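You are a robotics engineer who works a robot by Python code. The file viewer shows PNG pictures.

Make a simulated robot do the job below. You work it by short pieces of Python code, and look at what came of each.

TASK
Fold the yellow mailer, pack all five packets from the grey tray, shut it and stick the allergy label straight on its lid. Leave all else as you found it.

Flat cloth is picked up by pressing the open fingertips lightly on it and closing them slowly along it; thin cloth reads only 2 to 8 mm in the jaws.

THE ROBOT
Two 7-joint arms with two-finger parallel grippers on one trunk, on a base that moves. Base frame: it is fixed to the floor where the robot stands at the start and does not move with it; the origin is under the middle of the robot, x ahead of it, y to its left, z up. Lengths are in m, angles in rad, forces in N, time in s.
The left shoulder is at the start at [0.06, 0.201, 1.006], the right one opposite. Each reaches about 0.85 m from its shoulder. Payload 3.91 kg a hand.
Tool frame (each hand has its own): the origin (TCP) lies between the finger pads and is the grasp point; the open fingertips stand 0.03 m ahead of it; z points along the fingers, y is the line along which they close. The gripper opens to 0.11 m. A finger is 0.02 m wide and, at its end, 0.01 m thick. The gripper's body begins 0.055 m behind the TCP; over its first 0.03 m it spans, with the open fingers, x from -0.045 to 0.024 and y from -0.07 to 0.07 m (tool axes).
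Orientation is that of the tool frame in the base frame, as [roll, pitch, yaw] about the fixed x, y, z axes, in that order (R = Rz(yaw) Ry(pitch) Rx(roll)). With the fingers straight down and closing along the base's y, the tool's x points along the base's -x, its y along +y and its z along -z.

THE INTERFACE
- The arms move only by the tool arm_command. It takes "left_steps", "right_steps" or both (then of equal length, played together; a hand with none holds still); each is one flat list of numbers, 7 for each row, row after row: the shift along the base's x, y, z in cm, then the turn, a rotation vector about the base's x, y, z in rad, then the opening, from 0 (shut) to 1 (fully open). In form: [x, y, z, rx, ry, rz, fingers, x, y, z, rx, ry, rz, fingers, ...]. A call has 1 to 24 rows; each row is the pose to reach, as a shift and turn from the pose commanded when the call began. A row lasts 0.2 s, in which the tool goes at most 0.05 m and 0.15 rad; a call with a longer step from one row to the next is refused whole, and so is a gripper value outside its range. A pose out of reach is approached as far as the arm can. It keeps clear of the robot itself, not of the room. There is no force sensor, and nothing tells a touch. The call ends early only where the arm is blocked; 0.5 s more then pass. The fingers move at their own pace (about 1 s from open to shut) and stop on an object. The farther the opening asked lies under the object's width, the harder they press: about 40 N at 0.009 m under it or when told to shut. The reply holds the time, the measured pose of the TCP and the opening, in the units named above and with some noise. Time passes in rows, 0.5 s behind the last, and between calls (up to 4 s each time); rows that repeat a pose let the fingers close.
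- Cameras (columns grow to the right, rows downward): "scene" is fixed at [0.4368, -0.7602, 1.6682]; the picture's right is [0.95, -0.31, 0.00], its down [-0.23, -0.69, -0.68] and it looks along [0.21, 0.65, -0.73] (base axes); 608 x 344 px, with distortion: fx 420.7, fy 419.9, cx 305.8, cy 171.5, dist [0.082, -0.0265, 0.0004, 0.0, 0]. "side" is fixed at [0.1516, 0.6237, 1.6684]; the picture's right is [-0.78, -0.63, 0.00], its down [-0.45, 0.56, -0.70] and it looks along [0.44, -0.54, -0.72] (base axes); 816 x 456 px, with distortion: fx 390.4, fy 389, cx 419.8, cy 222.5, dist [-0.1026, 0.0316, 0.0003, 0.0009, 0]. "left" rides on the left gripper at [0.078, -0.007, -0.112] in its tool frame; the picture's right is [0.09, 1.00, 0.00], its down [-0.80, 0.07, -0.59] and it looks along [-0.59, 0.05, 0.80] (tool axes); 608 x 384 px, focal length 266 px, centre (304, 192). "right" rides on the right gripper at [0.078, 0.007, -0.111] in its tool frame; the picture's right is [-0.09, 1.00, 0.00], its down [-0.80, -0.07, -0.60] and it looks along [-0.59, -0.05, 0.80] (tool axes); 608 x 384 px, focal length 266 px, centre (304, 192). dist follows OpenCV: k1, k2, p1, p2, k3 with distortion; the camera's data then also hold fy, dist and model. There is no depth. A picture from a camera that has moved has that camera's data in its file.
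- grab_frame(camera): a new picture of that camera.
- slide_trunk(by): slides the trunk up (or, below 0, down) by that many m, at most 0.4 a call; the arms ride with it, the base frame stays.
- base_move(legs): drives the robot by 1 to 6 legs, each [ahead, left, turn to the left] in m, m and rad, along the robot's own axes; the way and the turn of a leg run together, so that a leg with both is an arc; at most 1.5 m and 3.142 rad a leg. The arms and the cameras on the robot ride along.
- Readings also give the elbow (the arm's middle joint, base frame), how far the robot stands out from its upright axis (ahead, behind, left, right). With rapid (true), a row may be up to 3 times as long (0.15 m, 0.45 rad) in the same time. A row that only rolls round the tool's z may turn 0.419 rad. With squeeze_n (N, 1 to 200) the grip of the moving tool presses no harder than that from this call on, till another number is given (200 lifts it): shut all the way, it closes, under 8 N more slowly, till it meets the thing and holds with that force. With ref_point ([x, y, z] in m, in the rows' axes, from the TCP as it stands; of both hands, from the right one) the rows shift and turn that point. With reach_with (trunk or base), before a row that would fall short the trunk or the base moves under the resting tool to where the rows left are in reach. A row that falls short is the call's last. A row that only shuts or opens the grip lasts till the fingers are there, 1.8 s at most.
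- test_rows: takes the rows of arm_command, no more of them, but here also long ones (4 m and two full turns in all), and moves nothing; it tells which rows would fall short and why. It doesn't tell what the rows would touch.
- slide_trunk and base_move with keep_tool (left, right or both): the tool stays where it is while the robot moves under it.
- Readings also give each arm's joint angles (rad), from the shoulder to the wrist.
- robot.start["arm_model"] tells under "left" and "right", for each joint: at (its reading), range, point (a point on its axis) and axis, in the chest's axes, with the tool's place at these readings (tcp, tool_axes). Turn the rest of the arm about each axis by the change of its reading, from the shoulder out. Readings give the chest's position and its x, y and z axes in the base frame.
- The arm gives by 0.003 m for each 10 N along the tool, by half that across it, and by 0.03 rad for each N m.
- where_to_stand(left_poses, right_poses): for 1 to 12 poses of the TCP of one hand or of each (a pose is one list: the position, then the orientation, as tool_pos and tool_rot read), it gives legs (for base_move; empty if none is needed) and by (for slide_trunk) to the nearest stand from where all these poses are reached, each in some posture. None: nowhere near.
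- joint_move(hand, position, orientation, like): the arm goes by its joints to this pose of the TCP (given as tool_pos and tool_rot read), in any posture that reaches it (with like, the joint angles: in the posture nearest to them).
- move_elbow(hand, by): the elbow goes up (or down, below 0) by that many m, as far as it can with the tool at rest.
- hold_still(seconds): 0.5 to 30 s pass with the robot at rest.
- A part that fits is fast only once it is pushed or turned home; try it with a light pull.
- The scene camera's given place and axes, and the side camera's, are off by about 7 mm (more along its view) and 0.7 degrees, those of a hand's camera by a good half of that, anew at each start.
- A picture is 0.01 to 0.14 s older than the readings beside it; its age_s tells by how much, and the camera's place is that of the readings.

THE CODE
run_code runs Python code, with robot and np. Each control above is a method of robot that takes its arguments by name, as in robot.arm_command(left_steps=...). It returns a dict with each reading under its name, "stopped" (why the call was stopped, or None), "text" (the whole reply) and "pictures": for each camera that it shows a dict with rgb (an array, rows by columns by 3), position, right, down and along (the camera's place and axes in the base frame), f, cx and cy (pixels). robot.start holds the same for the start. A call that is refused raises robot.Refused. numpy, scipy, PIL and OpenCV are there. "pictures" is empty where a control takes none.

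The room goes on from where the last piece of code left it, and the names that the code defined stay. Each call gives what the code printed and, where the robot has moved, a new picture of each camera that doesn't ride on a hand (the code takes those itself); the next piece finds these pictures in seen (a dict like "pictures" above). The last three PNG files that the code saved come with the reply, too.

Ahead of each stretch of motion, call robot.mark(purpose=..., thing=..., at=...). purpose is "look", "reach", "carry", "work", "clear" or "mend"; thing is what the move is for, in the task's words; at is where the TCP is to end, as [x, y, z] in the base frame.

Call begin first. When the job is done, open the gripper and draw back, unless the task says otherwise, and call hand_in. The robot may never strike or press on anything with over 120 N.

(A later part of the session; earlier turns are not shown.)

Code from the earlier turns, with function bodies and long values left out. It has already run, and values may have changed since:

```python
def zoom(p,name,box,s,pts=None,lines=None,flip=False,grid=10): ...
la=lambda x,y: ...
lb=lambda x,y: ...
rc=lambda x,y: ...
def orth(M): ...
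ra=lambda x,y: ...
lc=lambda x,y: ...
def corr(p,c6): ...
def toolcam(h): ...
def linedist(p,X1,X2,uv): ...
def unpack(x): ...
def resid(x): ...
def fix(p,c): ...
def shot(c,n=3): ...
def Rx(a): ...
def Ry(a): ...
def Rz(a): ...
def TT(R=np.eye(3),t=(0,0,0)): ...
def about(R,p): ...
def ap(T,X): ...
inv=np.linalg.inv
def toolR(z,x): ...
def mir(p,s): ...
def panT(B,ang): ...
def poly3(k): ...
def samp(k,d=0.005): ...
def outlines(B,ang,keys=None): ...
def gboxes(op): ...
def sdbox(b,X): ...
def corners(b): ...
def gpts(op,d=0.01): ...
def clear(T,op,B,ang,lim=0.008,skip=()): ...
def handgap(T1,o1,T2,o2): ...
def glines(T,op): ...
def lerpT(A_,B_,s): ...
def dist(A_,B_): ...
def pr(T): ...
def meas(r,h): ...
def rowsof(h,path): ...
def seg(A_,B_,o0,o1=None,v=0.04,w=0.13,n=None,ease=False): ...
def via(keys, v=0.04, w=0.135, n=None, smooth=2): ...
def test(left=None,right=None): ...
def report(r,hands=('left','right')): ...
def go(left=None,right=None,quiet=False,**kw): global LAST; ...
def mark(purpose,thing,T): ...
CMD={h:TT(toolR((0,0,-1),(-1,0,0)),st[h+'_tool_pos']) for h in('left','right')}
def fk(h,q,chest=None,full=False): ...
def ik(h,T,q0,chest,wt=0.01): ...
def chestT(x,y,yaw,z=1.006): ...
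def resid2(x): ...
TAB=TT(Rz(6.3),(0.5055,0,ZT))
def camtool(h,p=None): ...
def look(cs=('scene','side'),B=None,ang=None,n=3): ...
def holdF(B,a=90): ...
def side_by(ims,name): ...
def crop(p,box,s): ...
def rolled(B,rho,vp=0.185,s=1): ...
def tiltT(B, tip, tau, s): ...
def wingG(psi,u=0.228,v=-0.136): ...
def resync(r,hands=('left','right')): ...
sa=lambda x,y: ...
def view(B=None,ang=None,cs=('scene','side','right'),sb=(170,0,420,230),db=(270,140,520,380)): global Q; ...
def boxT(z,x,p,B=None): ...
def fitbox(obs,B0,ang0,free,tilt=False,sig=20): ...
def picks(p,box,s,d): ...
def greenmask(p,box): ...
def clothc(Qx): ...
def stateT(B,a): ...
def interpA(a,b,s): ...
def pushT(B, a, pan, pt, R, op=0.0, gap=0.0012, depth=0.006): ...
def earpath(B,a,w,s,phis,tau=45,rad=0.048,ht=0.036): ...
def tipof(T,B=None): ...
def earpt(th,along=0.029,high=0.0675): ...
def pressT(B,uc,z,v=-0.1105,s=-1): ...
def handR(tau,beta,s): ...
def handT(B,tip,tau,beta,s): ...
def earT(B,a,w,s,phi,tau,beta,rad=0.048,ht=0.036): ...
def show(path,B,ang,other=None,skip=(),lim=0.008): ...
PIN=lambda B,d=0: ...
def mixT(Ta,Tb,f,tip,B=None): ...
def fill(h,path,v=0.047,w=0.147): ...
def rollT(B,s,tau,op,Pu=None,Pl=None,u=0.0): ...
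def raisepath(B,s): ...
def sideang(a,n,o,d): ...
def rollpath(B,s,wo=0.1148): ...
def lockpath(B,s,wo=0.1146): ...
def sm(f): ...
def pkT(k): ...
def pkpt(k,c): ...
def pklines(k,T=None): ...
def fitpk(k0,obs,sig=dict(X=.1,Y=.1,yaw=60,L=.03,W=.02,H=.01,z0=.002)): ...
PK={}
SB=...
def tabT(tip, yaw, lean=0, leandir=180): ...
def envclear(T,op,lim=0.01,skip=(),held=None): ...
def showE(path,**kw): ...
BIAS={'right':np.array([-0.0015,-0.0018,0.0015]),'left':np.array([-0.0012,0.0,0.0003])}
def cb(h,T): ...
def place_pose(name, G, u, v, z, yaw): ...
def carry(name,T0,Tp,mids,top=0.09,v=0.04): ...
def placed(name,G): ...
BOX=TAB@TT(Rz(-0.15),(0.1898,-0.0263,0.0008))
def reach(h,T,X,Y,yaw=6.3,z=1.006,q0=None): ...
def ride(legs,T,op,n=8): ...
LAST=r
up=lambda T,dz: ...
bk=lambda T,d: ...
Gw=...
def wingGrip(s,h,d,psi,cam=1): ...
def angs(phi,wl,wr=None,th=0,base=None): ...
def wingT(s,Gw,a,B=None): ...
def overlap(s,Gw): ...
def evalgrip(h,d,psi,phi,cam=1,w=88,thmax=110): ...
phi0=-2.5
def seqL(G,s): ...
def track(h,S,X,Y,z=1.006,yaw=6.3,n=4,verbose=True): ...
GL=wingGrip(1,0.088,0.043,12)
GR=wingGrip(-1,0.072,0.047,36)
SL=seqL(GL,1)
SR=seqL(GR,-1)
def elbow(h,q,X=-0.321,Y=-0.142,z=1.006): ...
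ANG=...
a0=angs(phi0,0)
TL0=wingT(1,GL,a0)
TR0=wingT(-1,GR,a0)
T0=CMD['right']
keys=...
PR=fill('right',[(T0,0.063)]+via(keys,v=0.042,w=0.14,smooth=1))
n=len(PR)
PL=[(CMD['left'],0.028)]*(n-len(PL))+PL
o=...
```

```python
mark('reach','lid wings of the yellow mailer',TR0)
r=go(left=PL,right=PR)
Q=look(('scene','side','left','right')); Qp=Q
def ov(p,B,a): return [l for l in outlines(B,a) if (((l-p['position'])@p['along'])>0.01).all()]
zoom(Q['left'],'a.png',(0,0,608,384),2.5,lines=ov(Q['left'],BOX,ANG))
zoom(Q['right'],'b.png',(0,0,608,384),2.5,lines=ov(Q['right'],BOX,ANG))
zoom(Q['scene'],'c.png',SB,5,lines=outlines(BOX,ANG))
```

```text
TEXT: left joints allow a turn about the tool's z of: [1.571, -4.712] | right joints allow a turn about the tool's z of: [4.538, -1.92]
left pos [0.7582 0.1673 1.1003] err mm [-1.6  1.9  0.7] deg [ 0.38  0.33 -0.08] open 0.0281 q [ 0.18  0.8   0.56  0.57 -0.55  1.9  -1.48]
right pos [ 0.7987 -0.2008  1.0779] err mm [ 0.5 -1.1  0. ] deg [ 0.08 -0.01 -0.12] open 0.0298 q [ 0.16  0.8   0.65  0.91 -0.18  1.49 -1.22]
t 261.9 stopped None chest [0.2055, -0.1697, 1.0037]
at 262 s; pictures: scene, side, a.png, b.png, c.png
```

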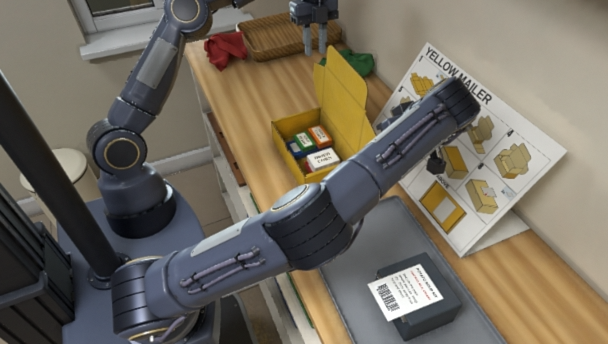

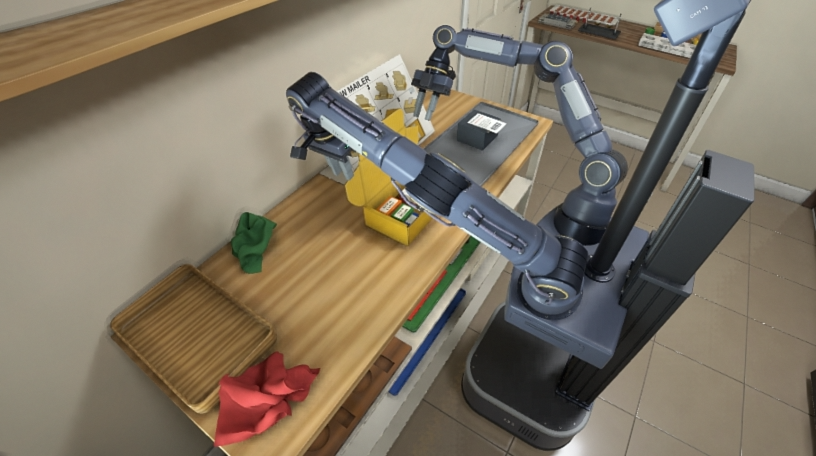

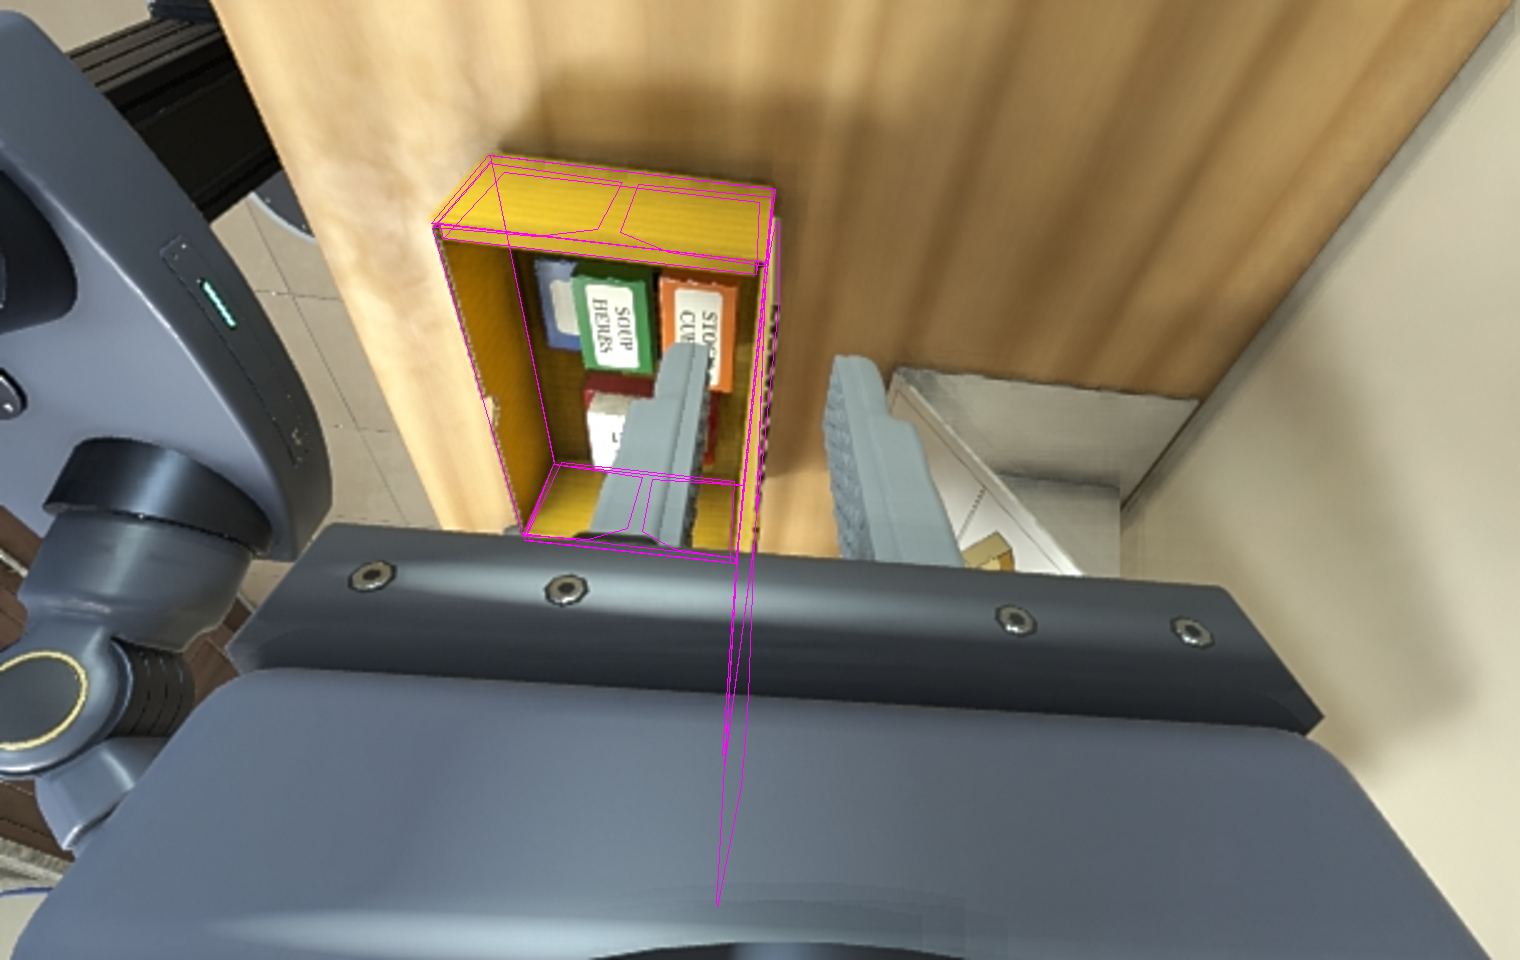

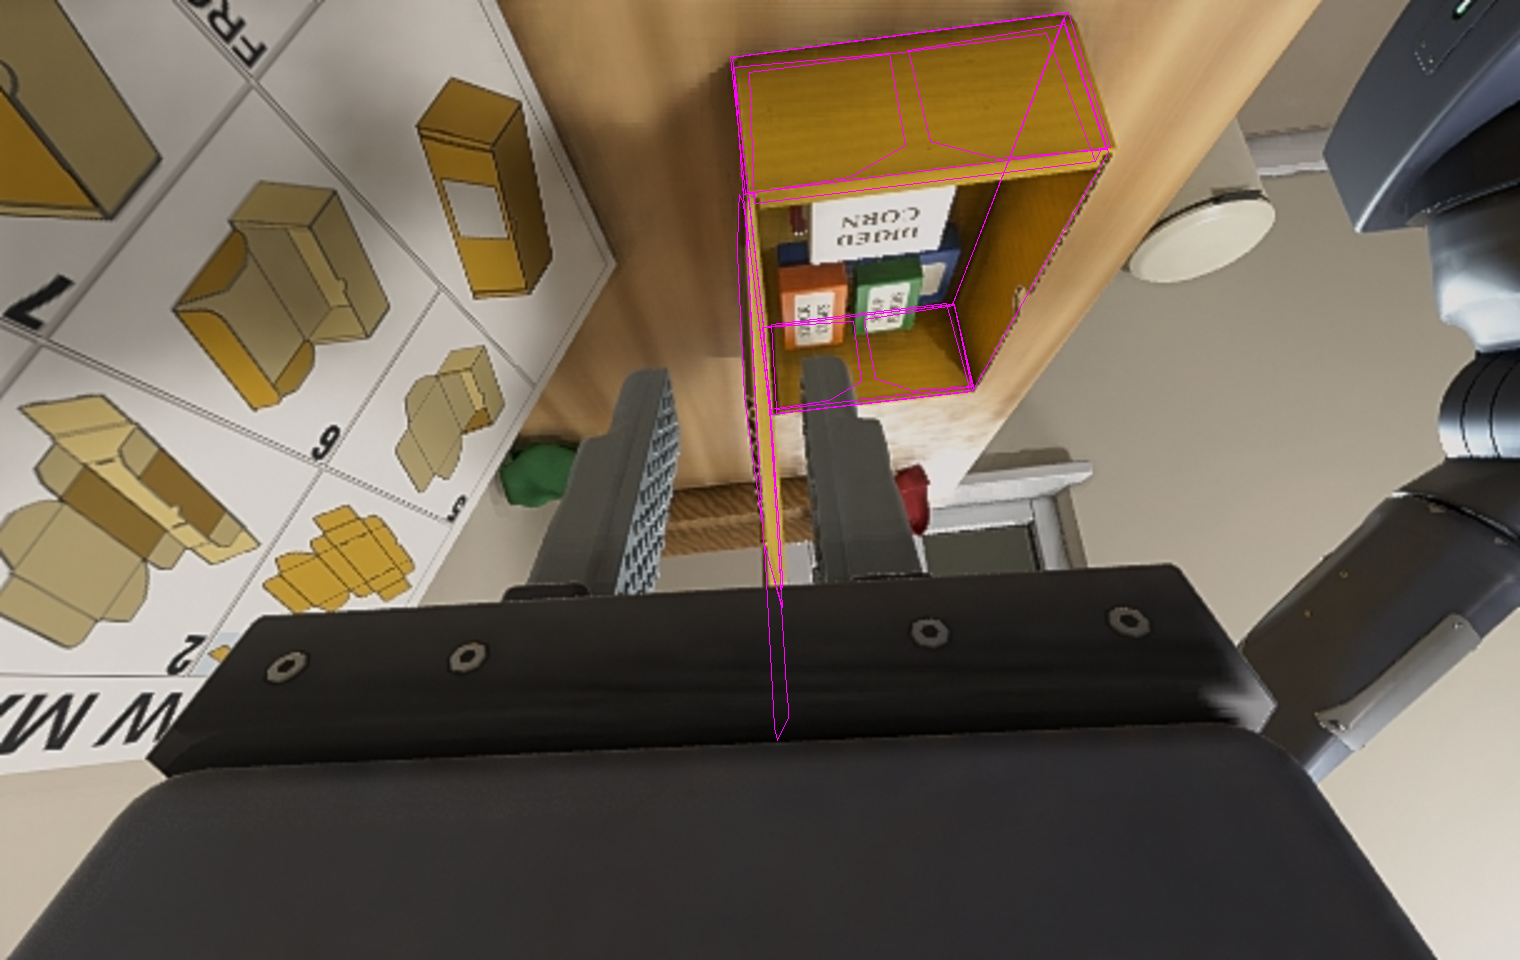

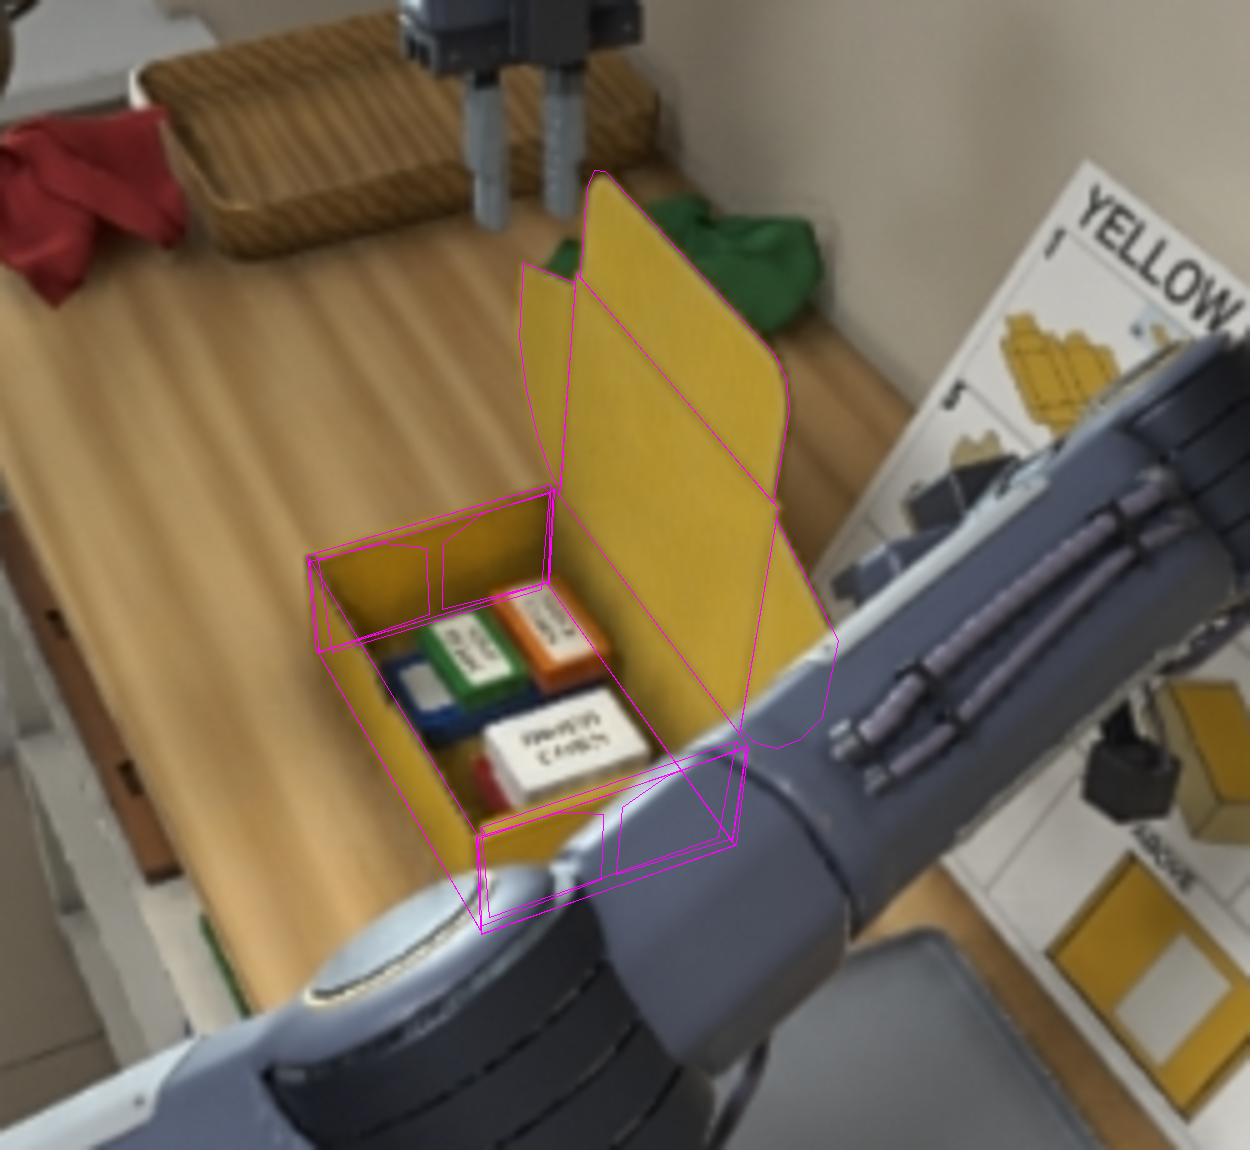

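```python
def errT(h,r=None):
    r=r or LAST; M=lerpT(meas(r,h),camtool(h),0.5); return M[:3,3]-CMD[h][:3,3]
for h in ('left','right'): BIAS[h]=errT(h); print(h,(BIAS[h]*1000).round(1))
PL=seg(CMD['left'],cb('left',TL0),0.028,0.018,n=3,ease=True); PR=seg(CMD['right'],cb('right',TR0),0.03,0.018,n=3,ease=True)
r=go(left=PL,right=PR)
Q=look(('scene','side','left','right')); Qp2=Q
for h,T_ in (('left',TL0),('right',TR0)):
    M=lerpT(meas(r,h),camtool(h),0.5); print(h,'tip err in box axes',((tipof(M,BOX)-tipof(T_,BOX))*1000).round(1))
zoom(Q['left'],'a.png',(170,20,420,260),5,lines=ov(Q['left'],BOX,ANG))
zoom(Q['right'],'b.png',(180,0,480,260),5,lines=ov(Q['right'],BOX,ANG))
```

```text
left [-1.6  2.3  0.4]
right [ 0.4 -1.1  0.2]
TEXT: left joints allow a turn about the tool's z of: [1.745, -4.712] | right joints allow a turn about the tool's z of: [4.538, -2.094]
left pos [0.7592 0.1517 1.0487] err mm [-1.2 -0.5  0.3] deg [0.38 0.33 0.09] open 0.0180 q [ 0.24  0.77  0.56  0.81 -0.52  1.7  -1.42]
right pos [ 0.7921 -0.1627  1.0283] err mm [ 0.3 -0.1  0.7] deg [-0.01  0.36  0.21] open 0.0198 q [ 0.14  0.84  0.64  1.04 -0.19  1.32 -1.2 ]
t 263.0 stopped None chest [0.2055, -0.1696, 1.0037]
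left tip err in box axes [ 0.7 -1.7 -0.3]
right tip err in box axes [0.  1.1 0.3]
at 263 s; pictures: scene, side, a.png, b.png
```

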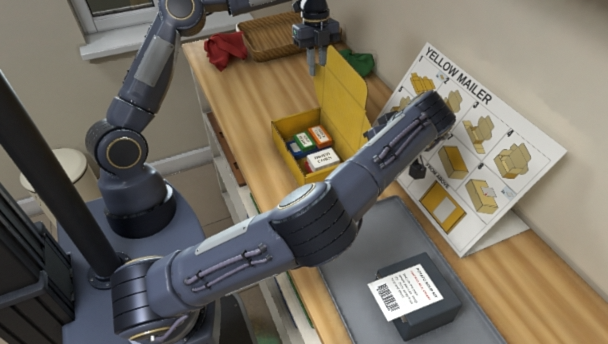

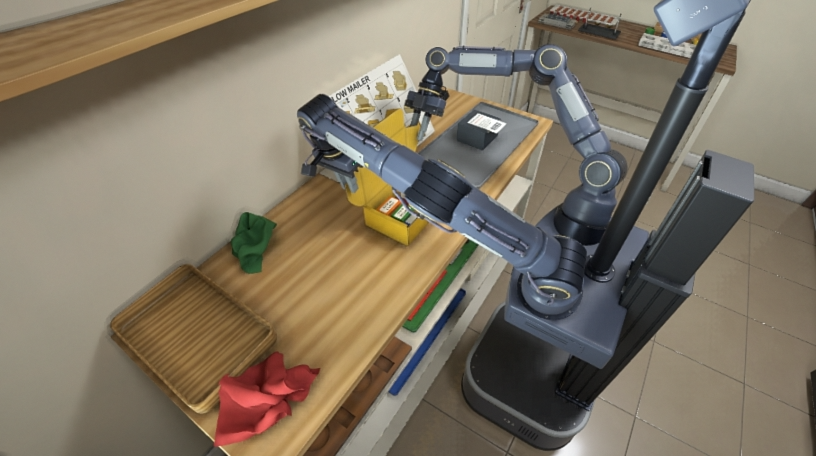

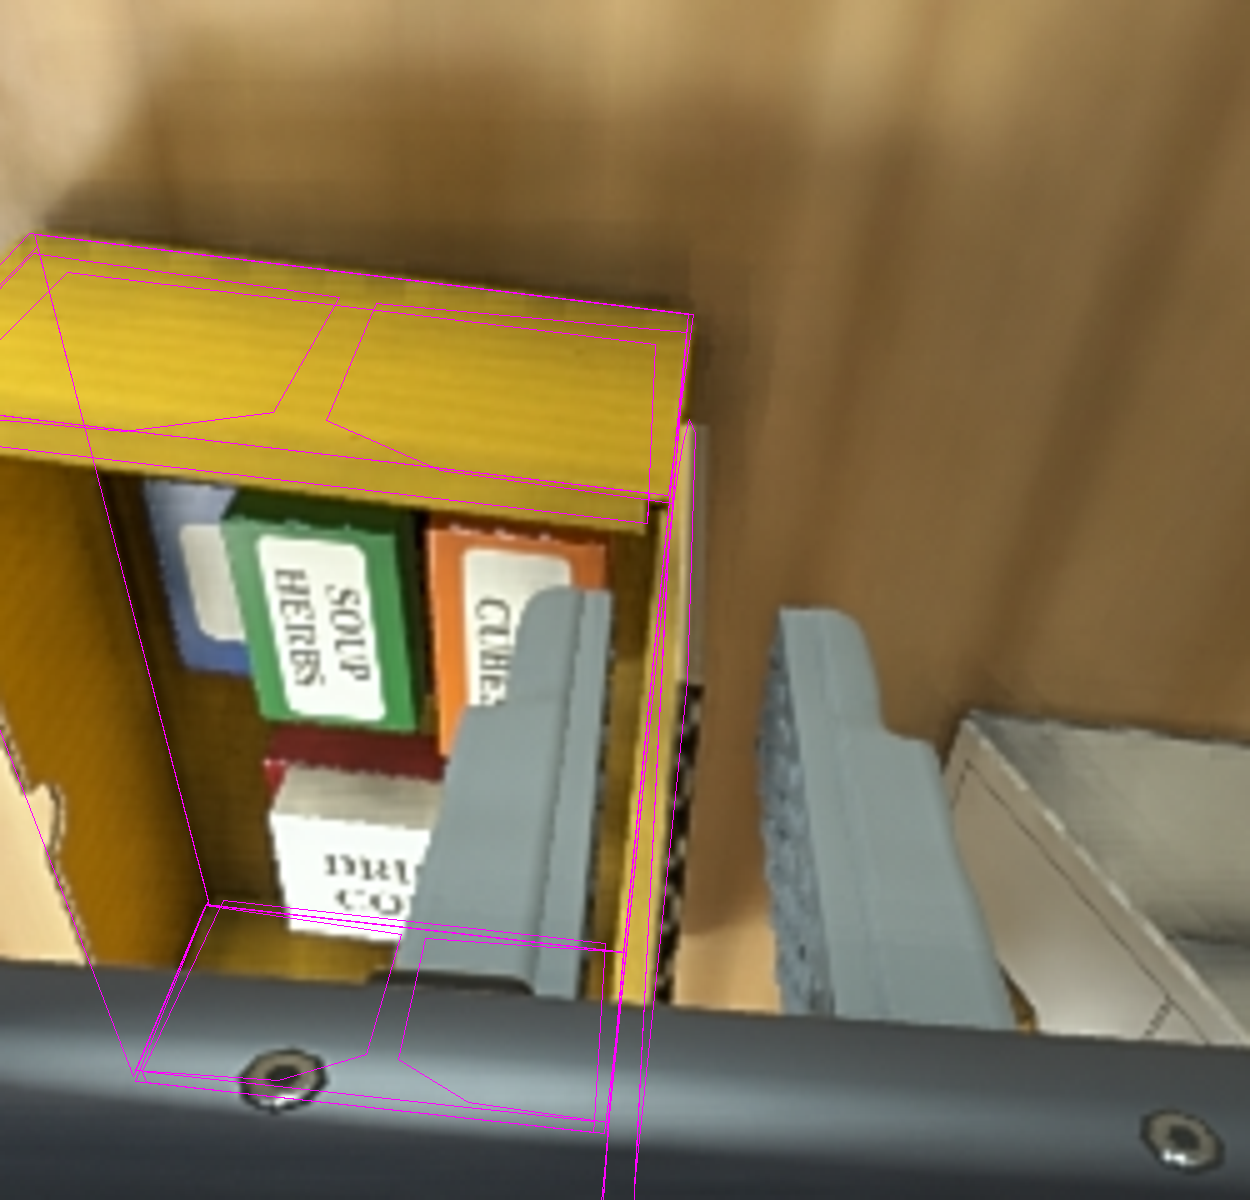

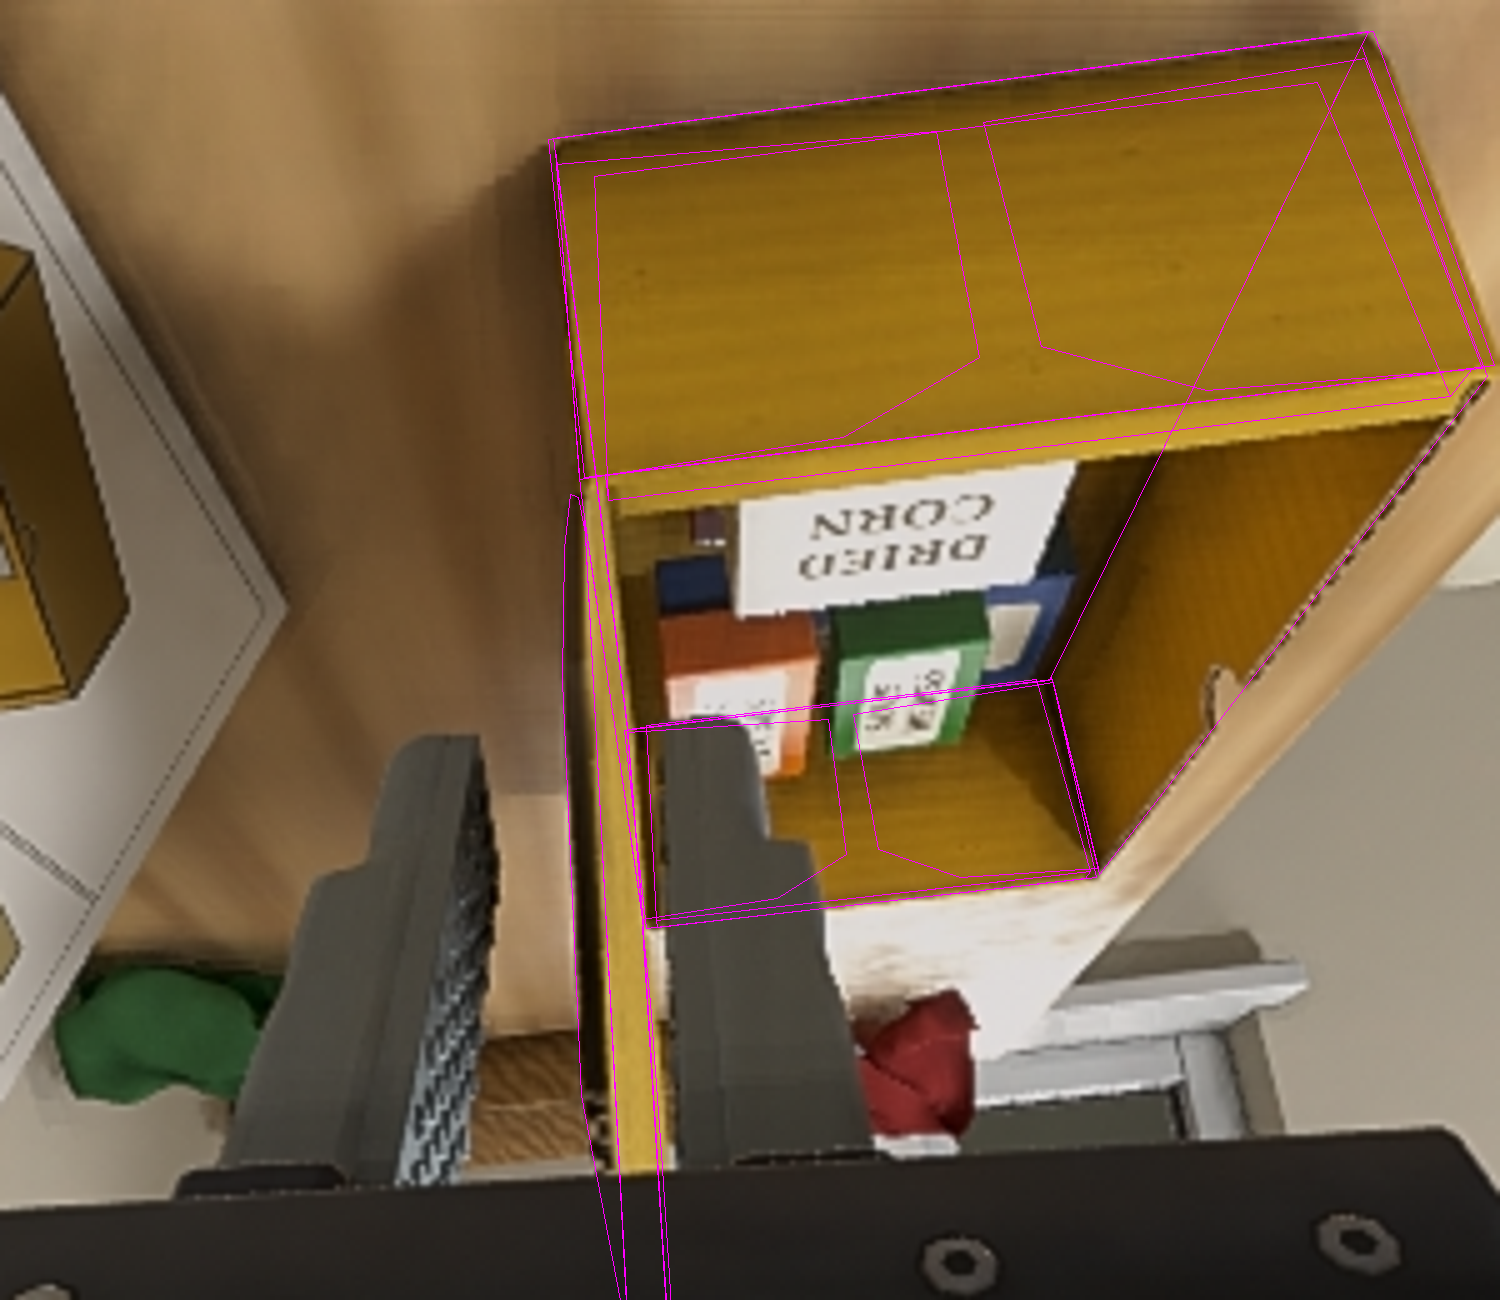

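```python
PT=panT(BOX,a0)
def gripnow(h,s,du=0):
    b=errT(h); BIAS[h]=b
    T=TT(t=b+BOX[:3,0]*du)@CMD[h]; G=inv(PT['wingL' if s>0 else 'wingR'])@T
    return T,G
TLs,GLa=gripnow('left',1,-0.0002); TRs,GRa=gripnow('right',-1,-0.0008)
print(ap(GLa,(0,0,0.03)),ap(GRa,(0,0,0.03)),BIAS)
GLa[2,3]=0; GRa[2,3]=0
ws=[2,6,12,19,26,34,42,50,58,66,74,82,89,94,96]
PL=[(cb('left',TLs),0.0)]+[(cb('left',wingT(1,GLa,angs(phi0+w/96*2.5,w))),0.0) for w in ws]
PR=[(cb('right',TRs),0.0)]+[(cb('right',wingT(-1,GRa,angs(phi0+w/96*2.5,w))),0.0) for w in ws]
print(test(left=PL,right=PR))
mark('work','lid wings of the yellow mailer',PR[-1][0])
r=go(left=PL[:1]*2,right=PR[:1]*2,squeeze_n=30)
assert r['left_opening']<0.005 and r['right_opening']<0.005
r=go(left=PL[1:],right=PR[1:])
ANG=angs(0,96)
Q=look(('scene','side','left','right'))
zoom(Q['left'],'a.png',(0,0,608,384),2.5,lines=ov(Q['left'],BOX,ANG))
zoom(Q['right'],'b.png',(0,0,608,384),2.5,lines=ov(Q['right'],BOX,ANG))
zoom(Q['scene'],'c.png',SB,5,lines=outlines(BOX,ANG))
```

```text
[ 0.2308  0.1441 -0.0007] [ 0.2152 -0.1489  0.0006] {'right': array([ 0.0004, -0.    ,  0.0004]), 'left': array([-0.0005,  0.0005,  0.0001])}
every row is in reach
TEXT: left joints allow a turn about the tool's z of: [1.745, -4.712] | right joints allow a turn about the tool's z of: [4.538, -2.094]
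left pos [0.7598 0.1523 1.0493] err mm [-0.4  0.1  0.9] deg [0.38 0.33 0.09] open 0.0021 q [ 0.24  0.77  0.56  0.81 -0.52  1.71 -1.42]
right pos [ 0.7917 -0.163   1.0286] err mm [ 0.7 -0.3  1. ] deg [ 0.14 -0.   -0.  ] open 0.0018 q [ 0.15  0.84  0.64  1.05 -0.19  1.31 -1.2 ]
t 264.0 stopped None chest [0.2054, -0.1695, 1.0037]
TEXT: left joints allow a turn about the tool's z of: [3.665, -2.793] | right joints allow a turn about the tool's z of: [3.142, -4.363]
left pos [0.7119 0.0946 1.0493] err mm [-1.3  0.1  0.7] deg [-0.12  0.12 -0.39] open 0.0021 q [ 0.    0.43  0.28  1.41 -0.55  1.24  0.46]
right pos [ 0.7184 -0.1009  1.0285] err mm [ 1.3 -0.9  0.9] deg [ 0.21 -0.38  0.55] open 0.0018 q [-0.84  0.58 -0.22  1.63 -0.82  0.81  1.21]
t 267.4 stopped None chest [0.2038, -0.1704, 1.0069]
at 267 s; pictures: scene, side, a.png, b.png, c.png
```

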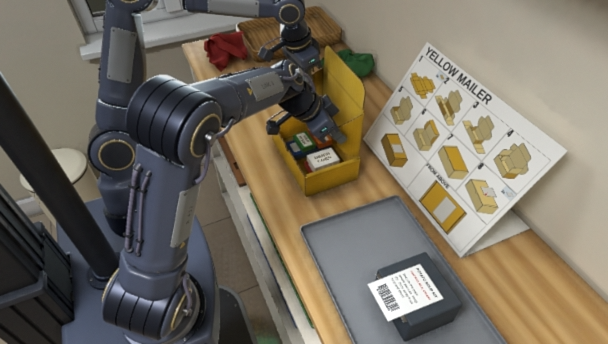

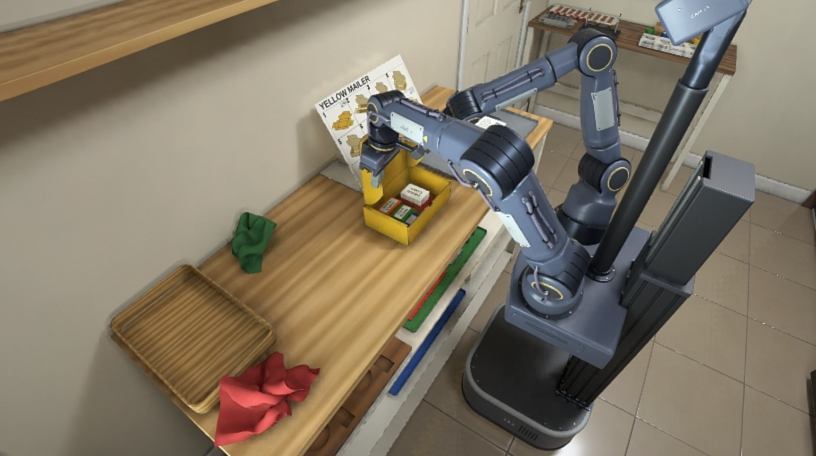

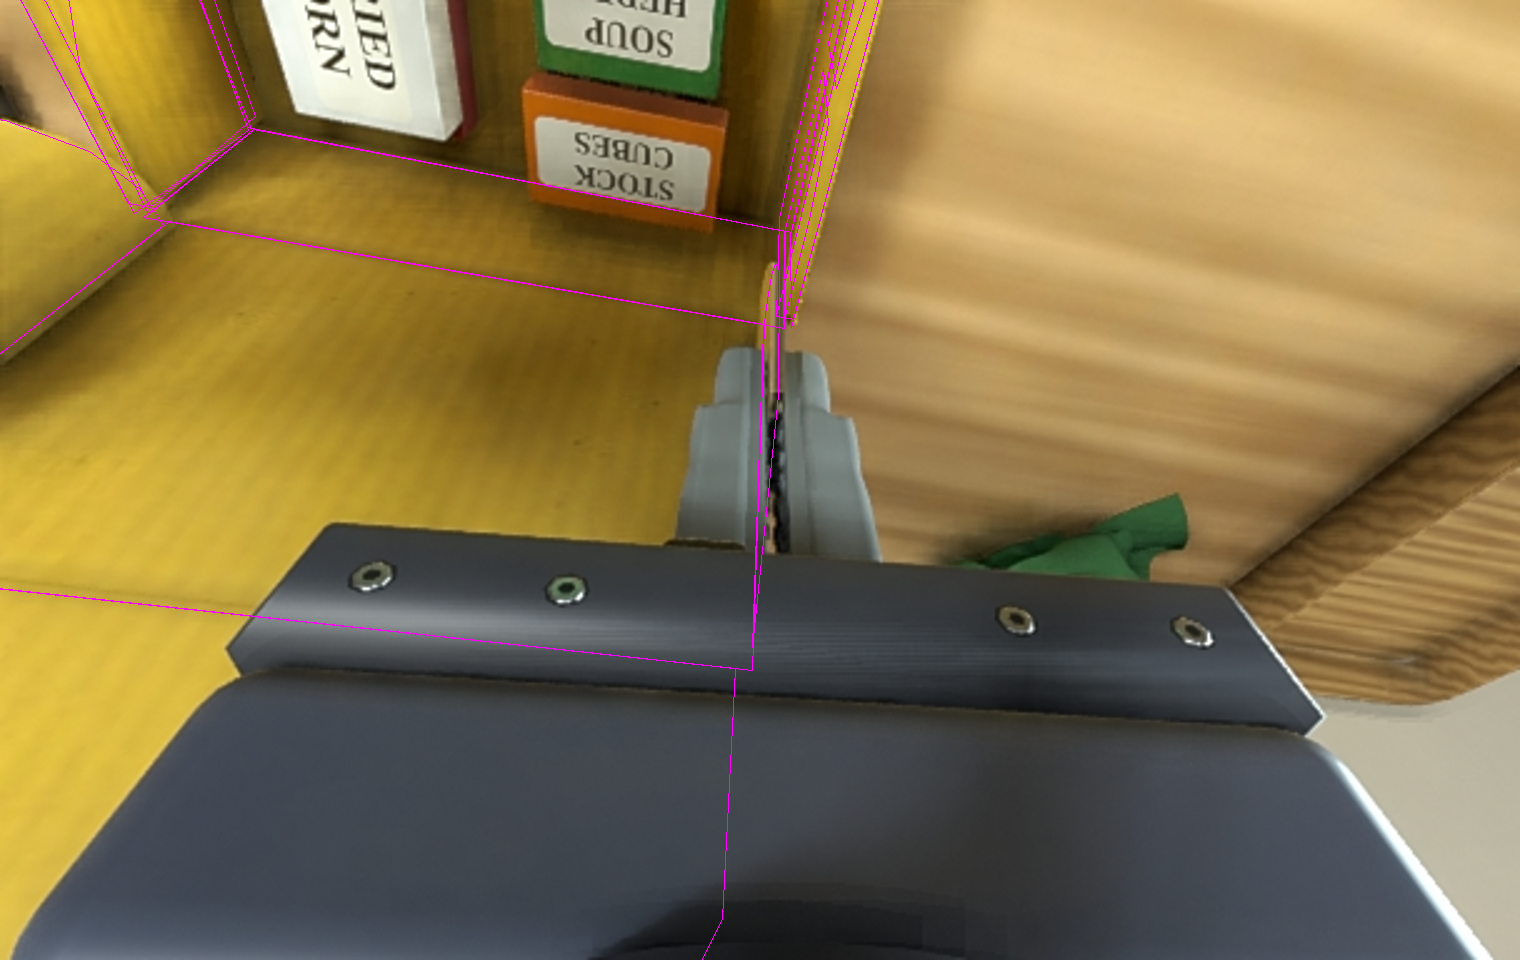

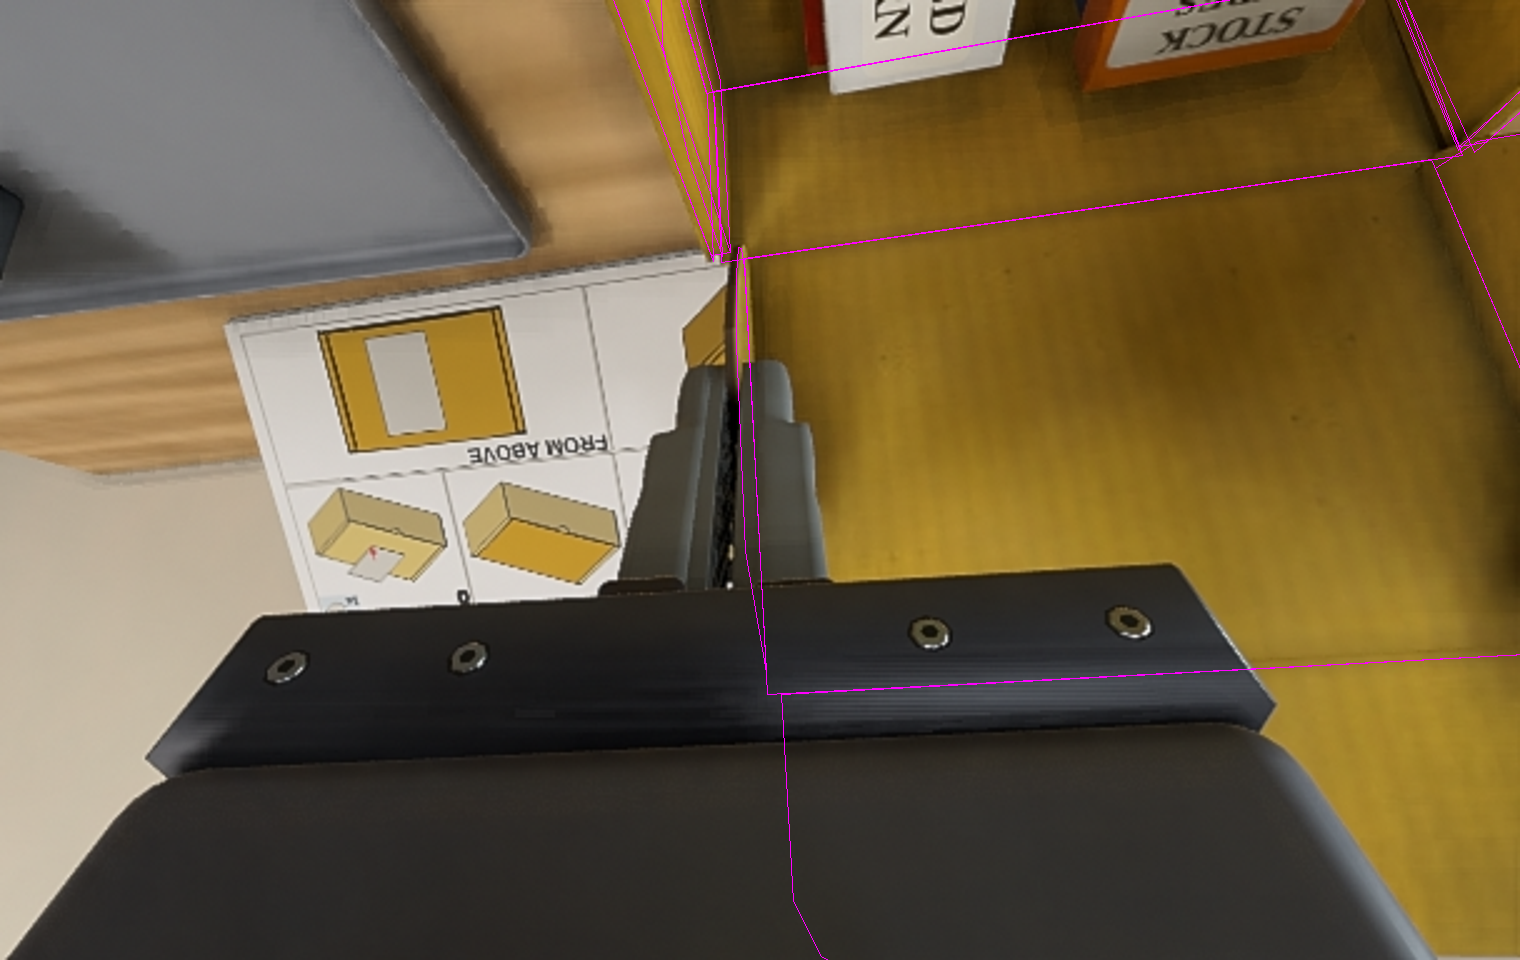

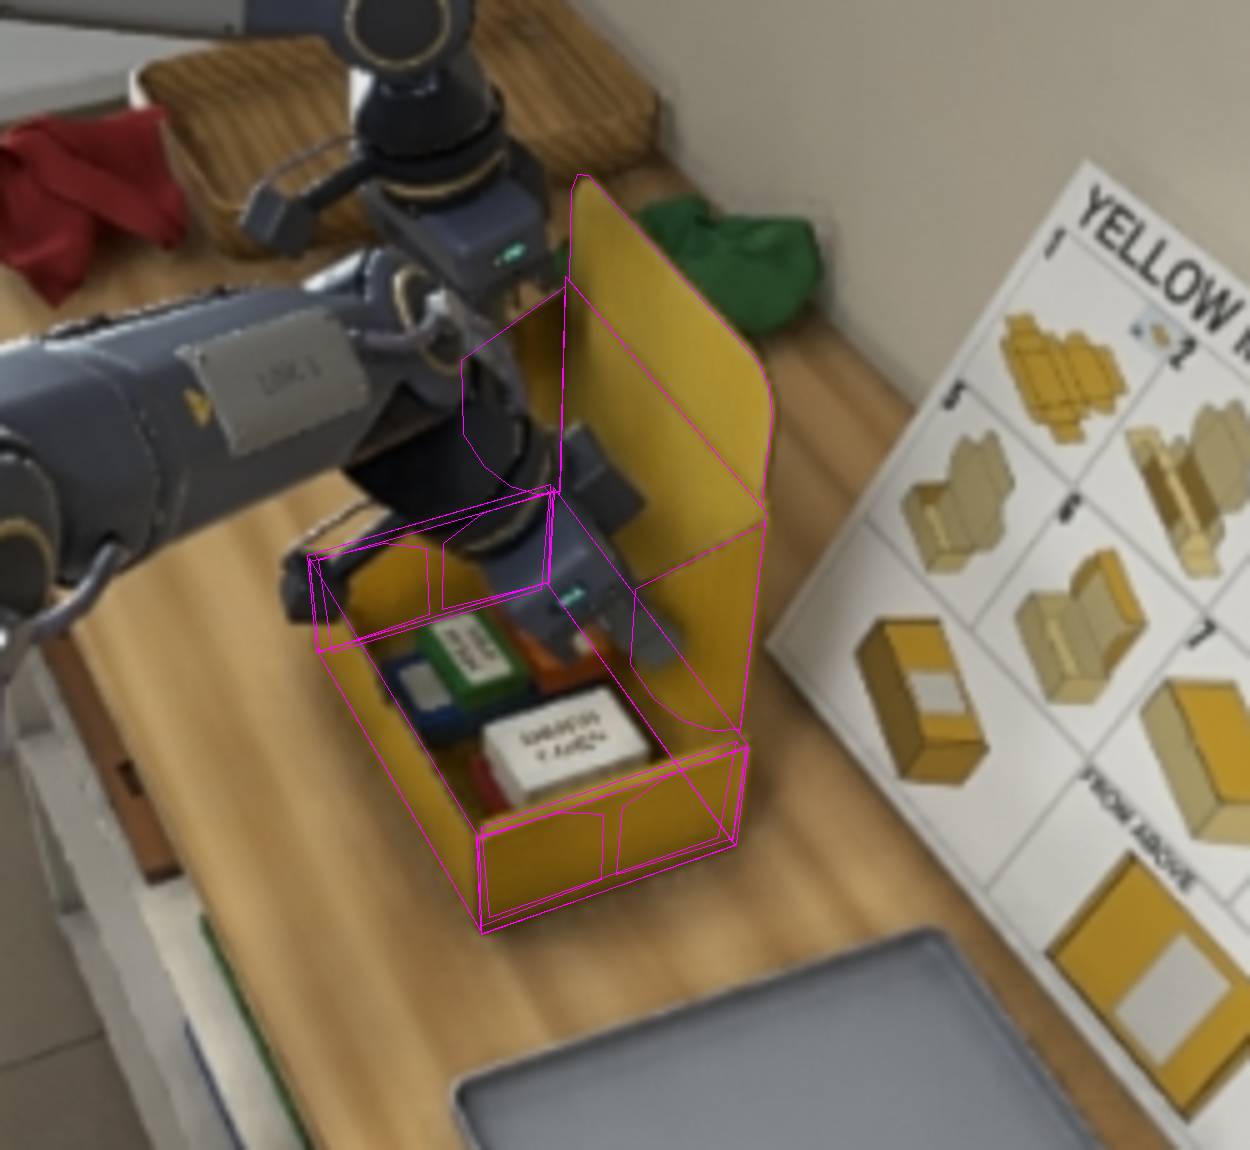

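```python
st=[(2,96),(6,96),(11,96),(16,96),(21,96),(25,96),(29,96),(33,95),(37,93),(40,91),(42,90)]
PL=[(cb('left',wingT(1,GLa,angs(p_,w))),0.0) for p_,w in st]
PR=[(cb('right',wingT(-1,GRa,angs(p_,w))),0.0) for p_,w in st]
print(test(left=PL,right=PR))
print([round(handgap(a_[0],0.002,b_[0],0.002),3) for a_,b_ in zip(PL,PR)])
mark('work','lid of the yellow mailer',PR[-1][0])
r=go(left=PL[:6],right=PR[:6])
ok=max(np.linalg.norm(meas(r,h)[:3,3]-CMD[h][:3,3]) for h in ('left','right'))<0.0035
ANG=angs(*st[5])
if ok:
    print(test(left=PL[6:],right=PR[6:]))
    r=go(left=PL[6:],right=PR[6:]); ANG=angs(*st[-1])
Q=look(('scene','side','left','right'))
zoom(Q['left'],'a.png',(0,0,608,384),2.5,lines=ov(Q['left'],BOX,ANG))
zoom(Q['side'],'b.png',(330,110,500,260),7,lines=outlines(BOX,ANG))
zoom(Q['scene'],'c.png',SB,5,lines=outlines(BOX,ANG))
```

```text
every row is in reach
[np.float64(0.065), np.float64(0.065), np.float64(0.065), np.float64(0.065), np.float64(0.065), np.float64(0.065), np.float64(0.065), np.float64(0.07), np.float64(0.08), np.float64(0.09), np.float64(0.095)]
TEXT: left joints allow a turn about the tool's z of: [3.84, -2.094] | right joints allow a turn about the tool's z of: [0.698, -5.411]
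left pos [0.6679 0.0905 1.0181] err mm [-0.4  0.8  0.4] deg [-0.04  0.28 -0.37] open 0.0021 q [-0.01  0.15  0.19  2.   -0.91  0.57  0.86]
right pos [ 0.6826 -0.1033  0.9923] err mm [0.2 0.5 0.4] deg [-0.02 -0.3   0.75] open 0.0021 q [-1.24  0.7  -0.58  2.04 -1.74  0.61  2.36]
t 269.2 stopped None chest [0.2034, -0.1702, 1.0069]
every row is in reach
TEXT: left joints allow a turn about the tool's z of: [5.76, -1.047] | right joints allow a turn about the tool's z of: [1.222, -2.269]
left pos [0.6456 0.0936 0.9871] err mm [-1.   1.3  0.3] deg [-0.08  0.25 -0.06] open 0.0021 q [ 0.    0.12  0.11  2.31 -2.25  0.38  2.05]
right pos [ 0.6682 -0.1106  0.9598] err mm [-1.3  1.2 -0.5] deg [-0.34  0.09  0.59] open 0.0018 q [-1.19  0.88 -0.51  2.21 -2.26  1.    2.94]
t 270.5 stopped None chest [0.2034, -0.1701, 1.0068]
at 271 s; pictures: scene, side, a.png, b.png, c.png
```

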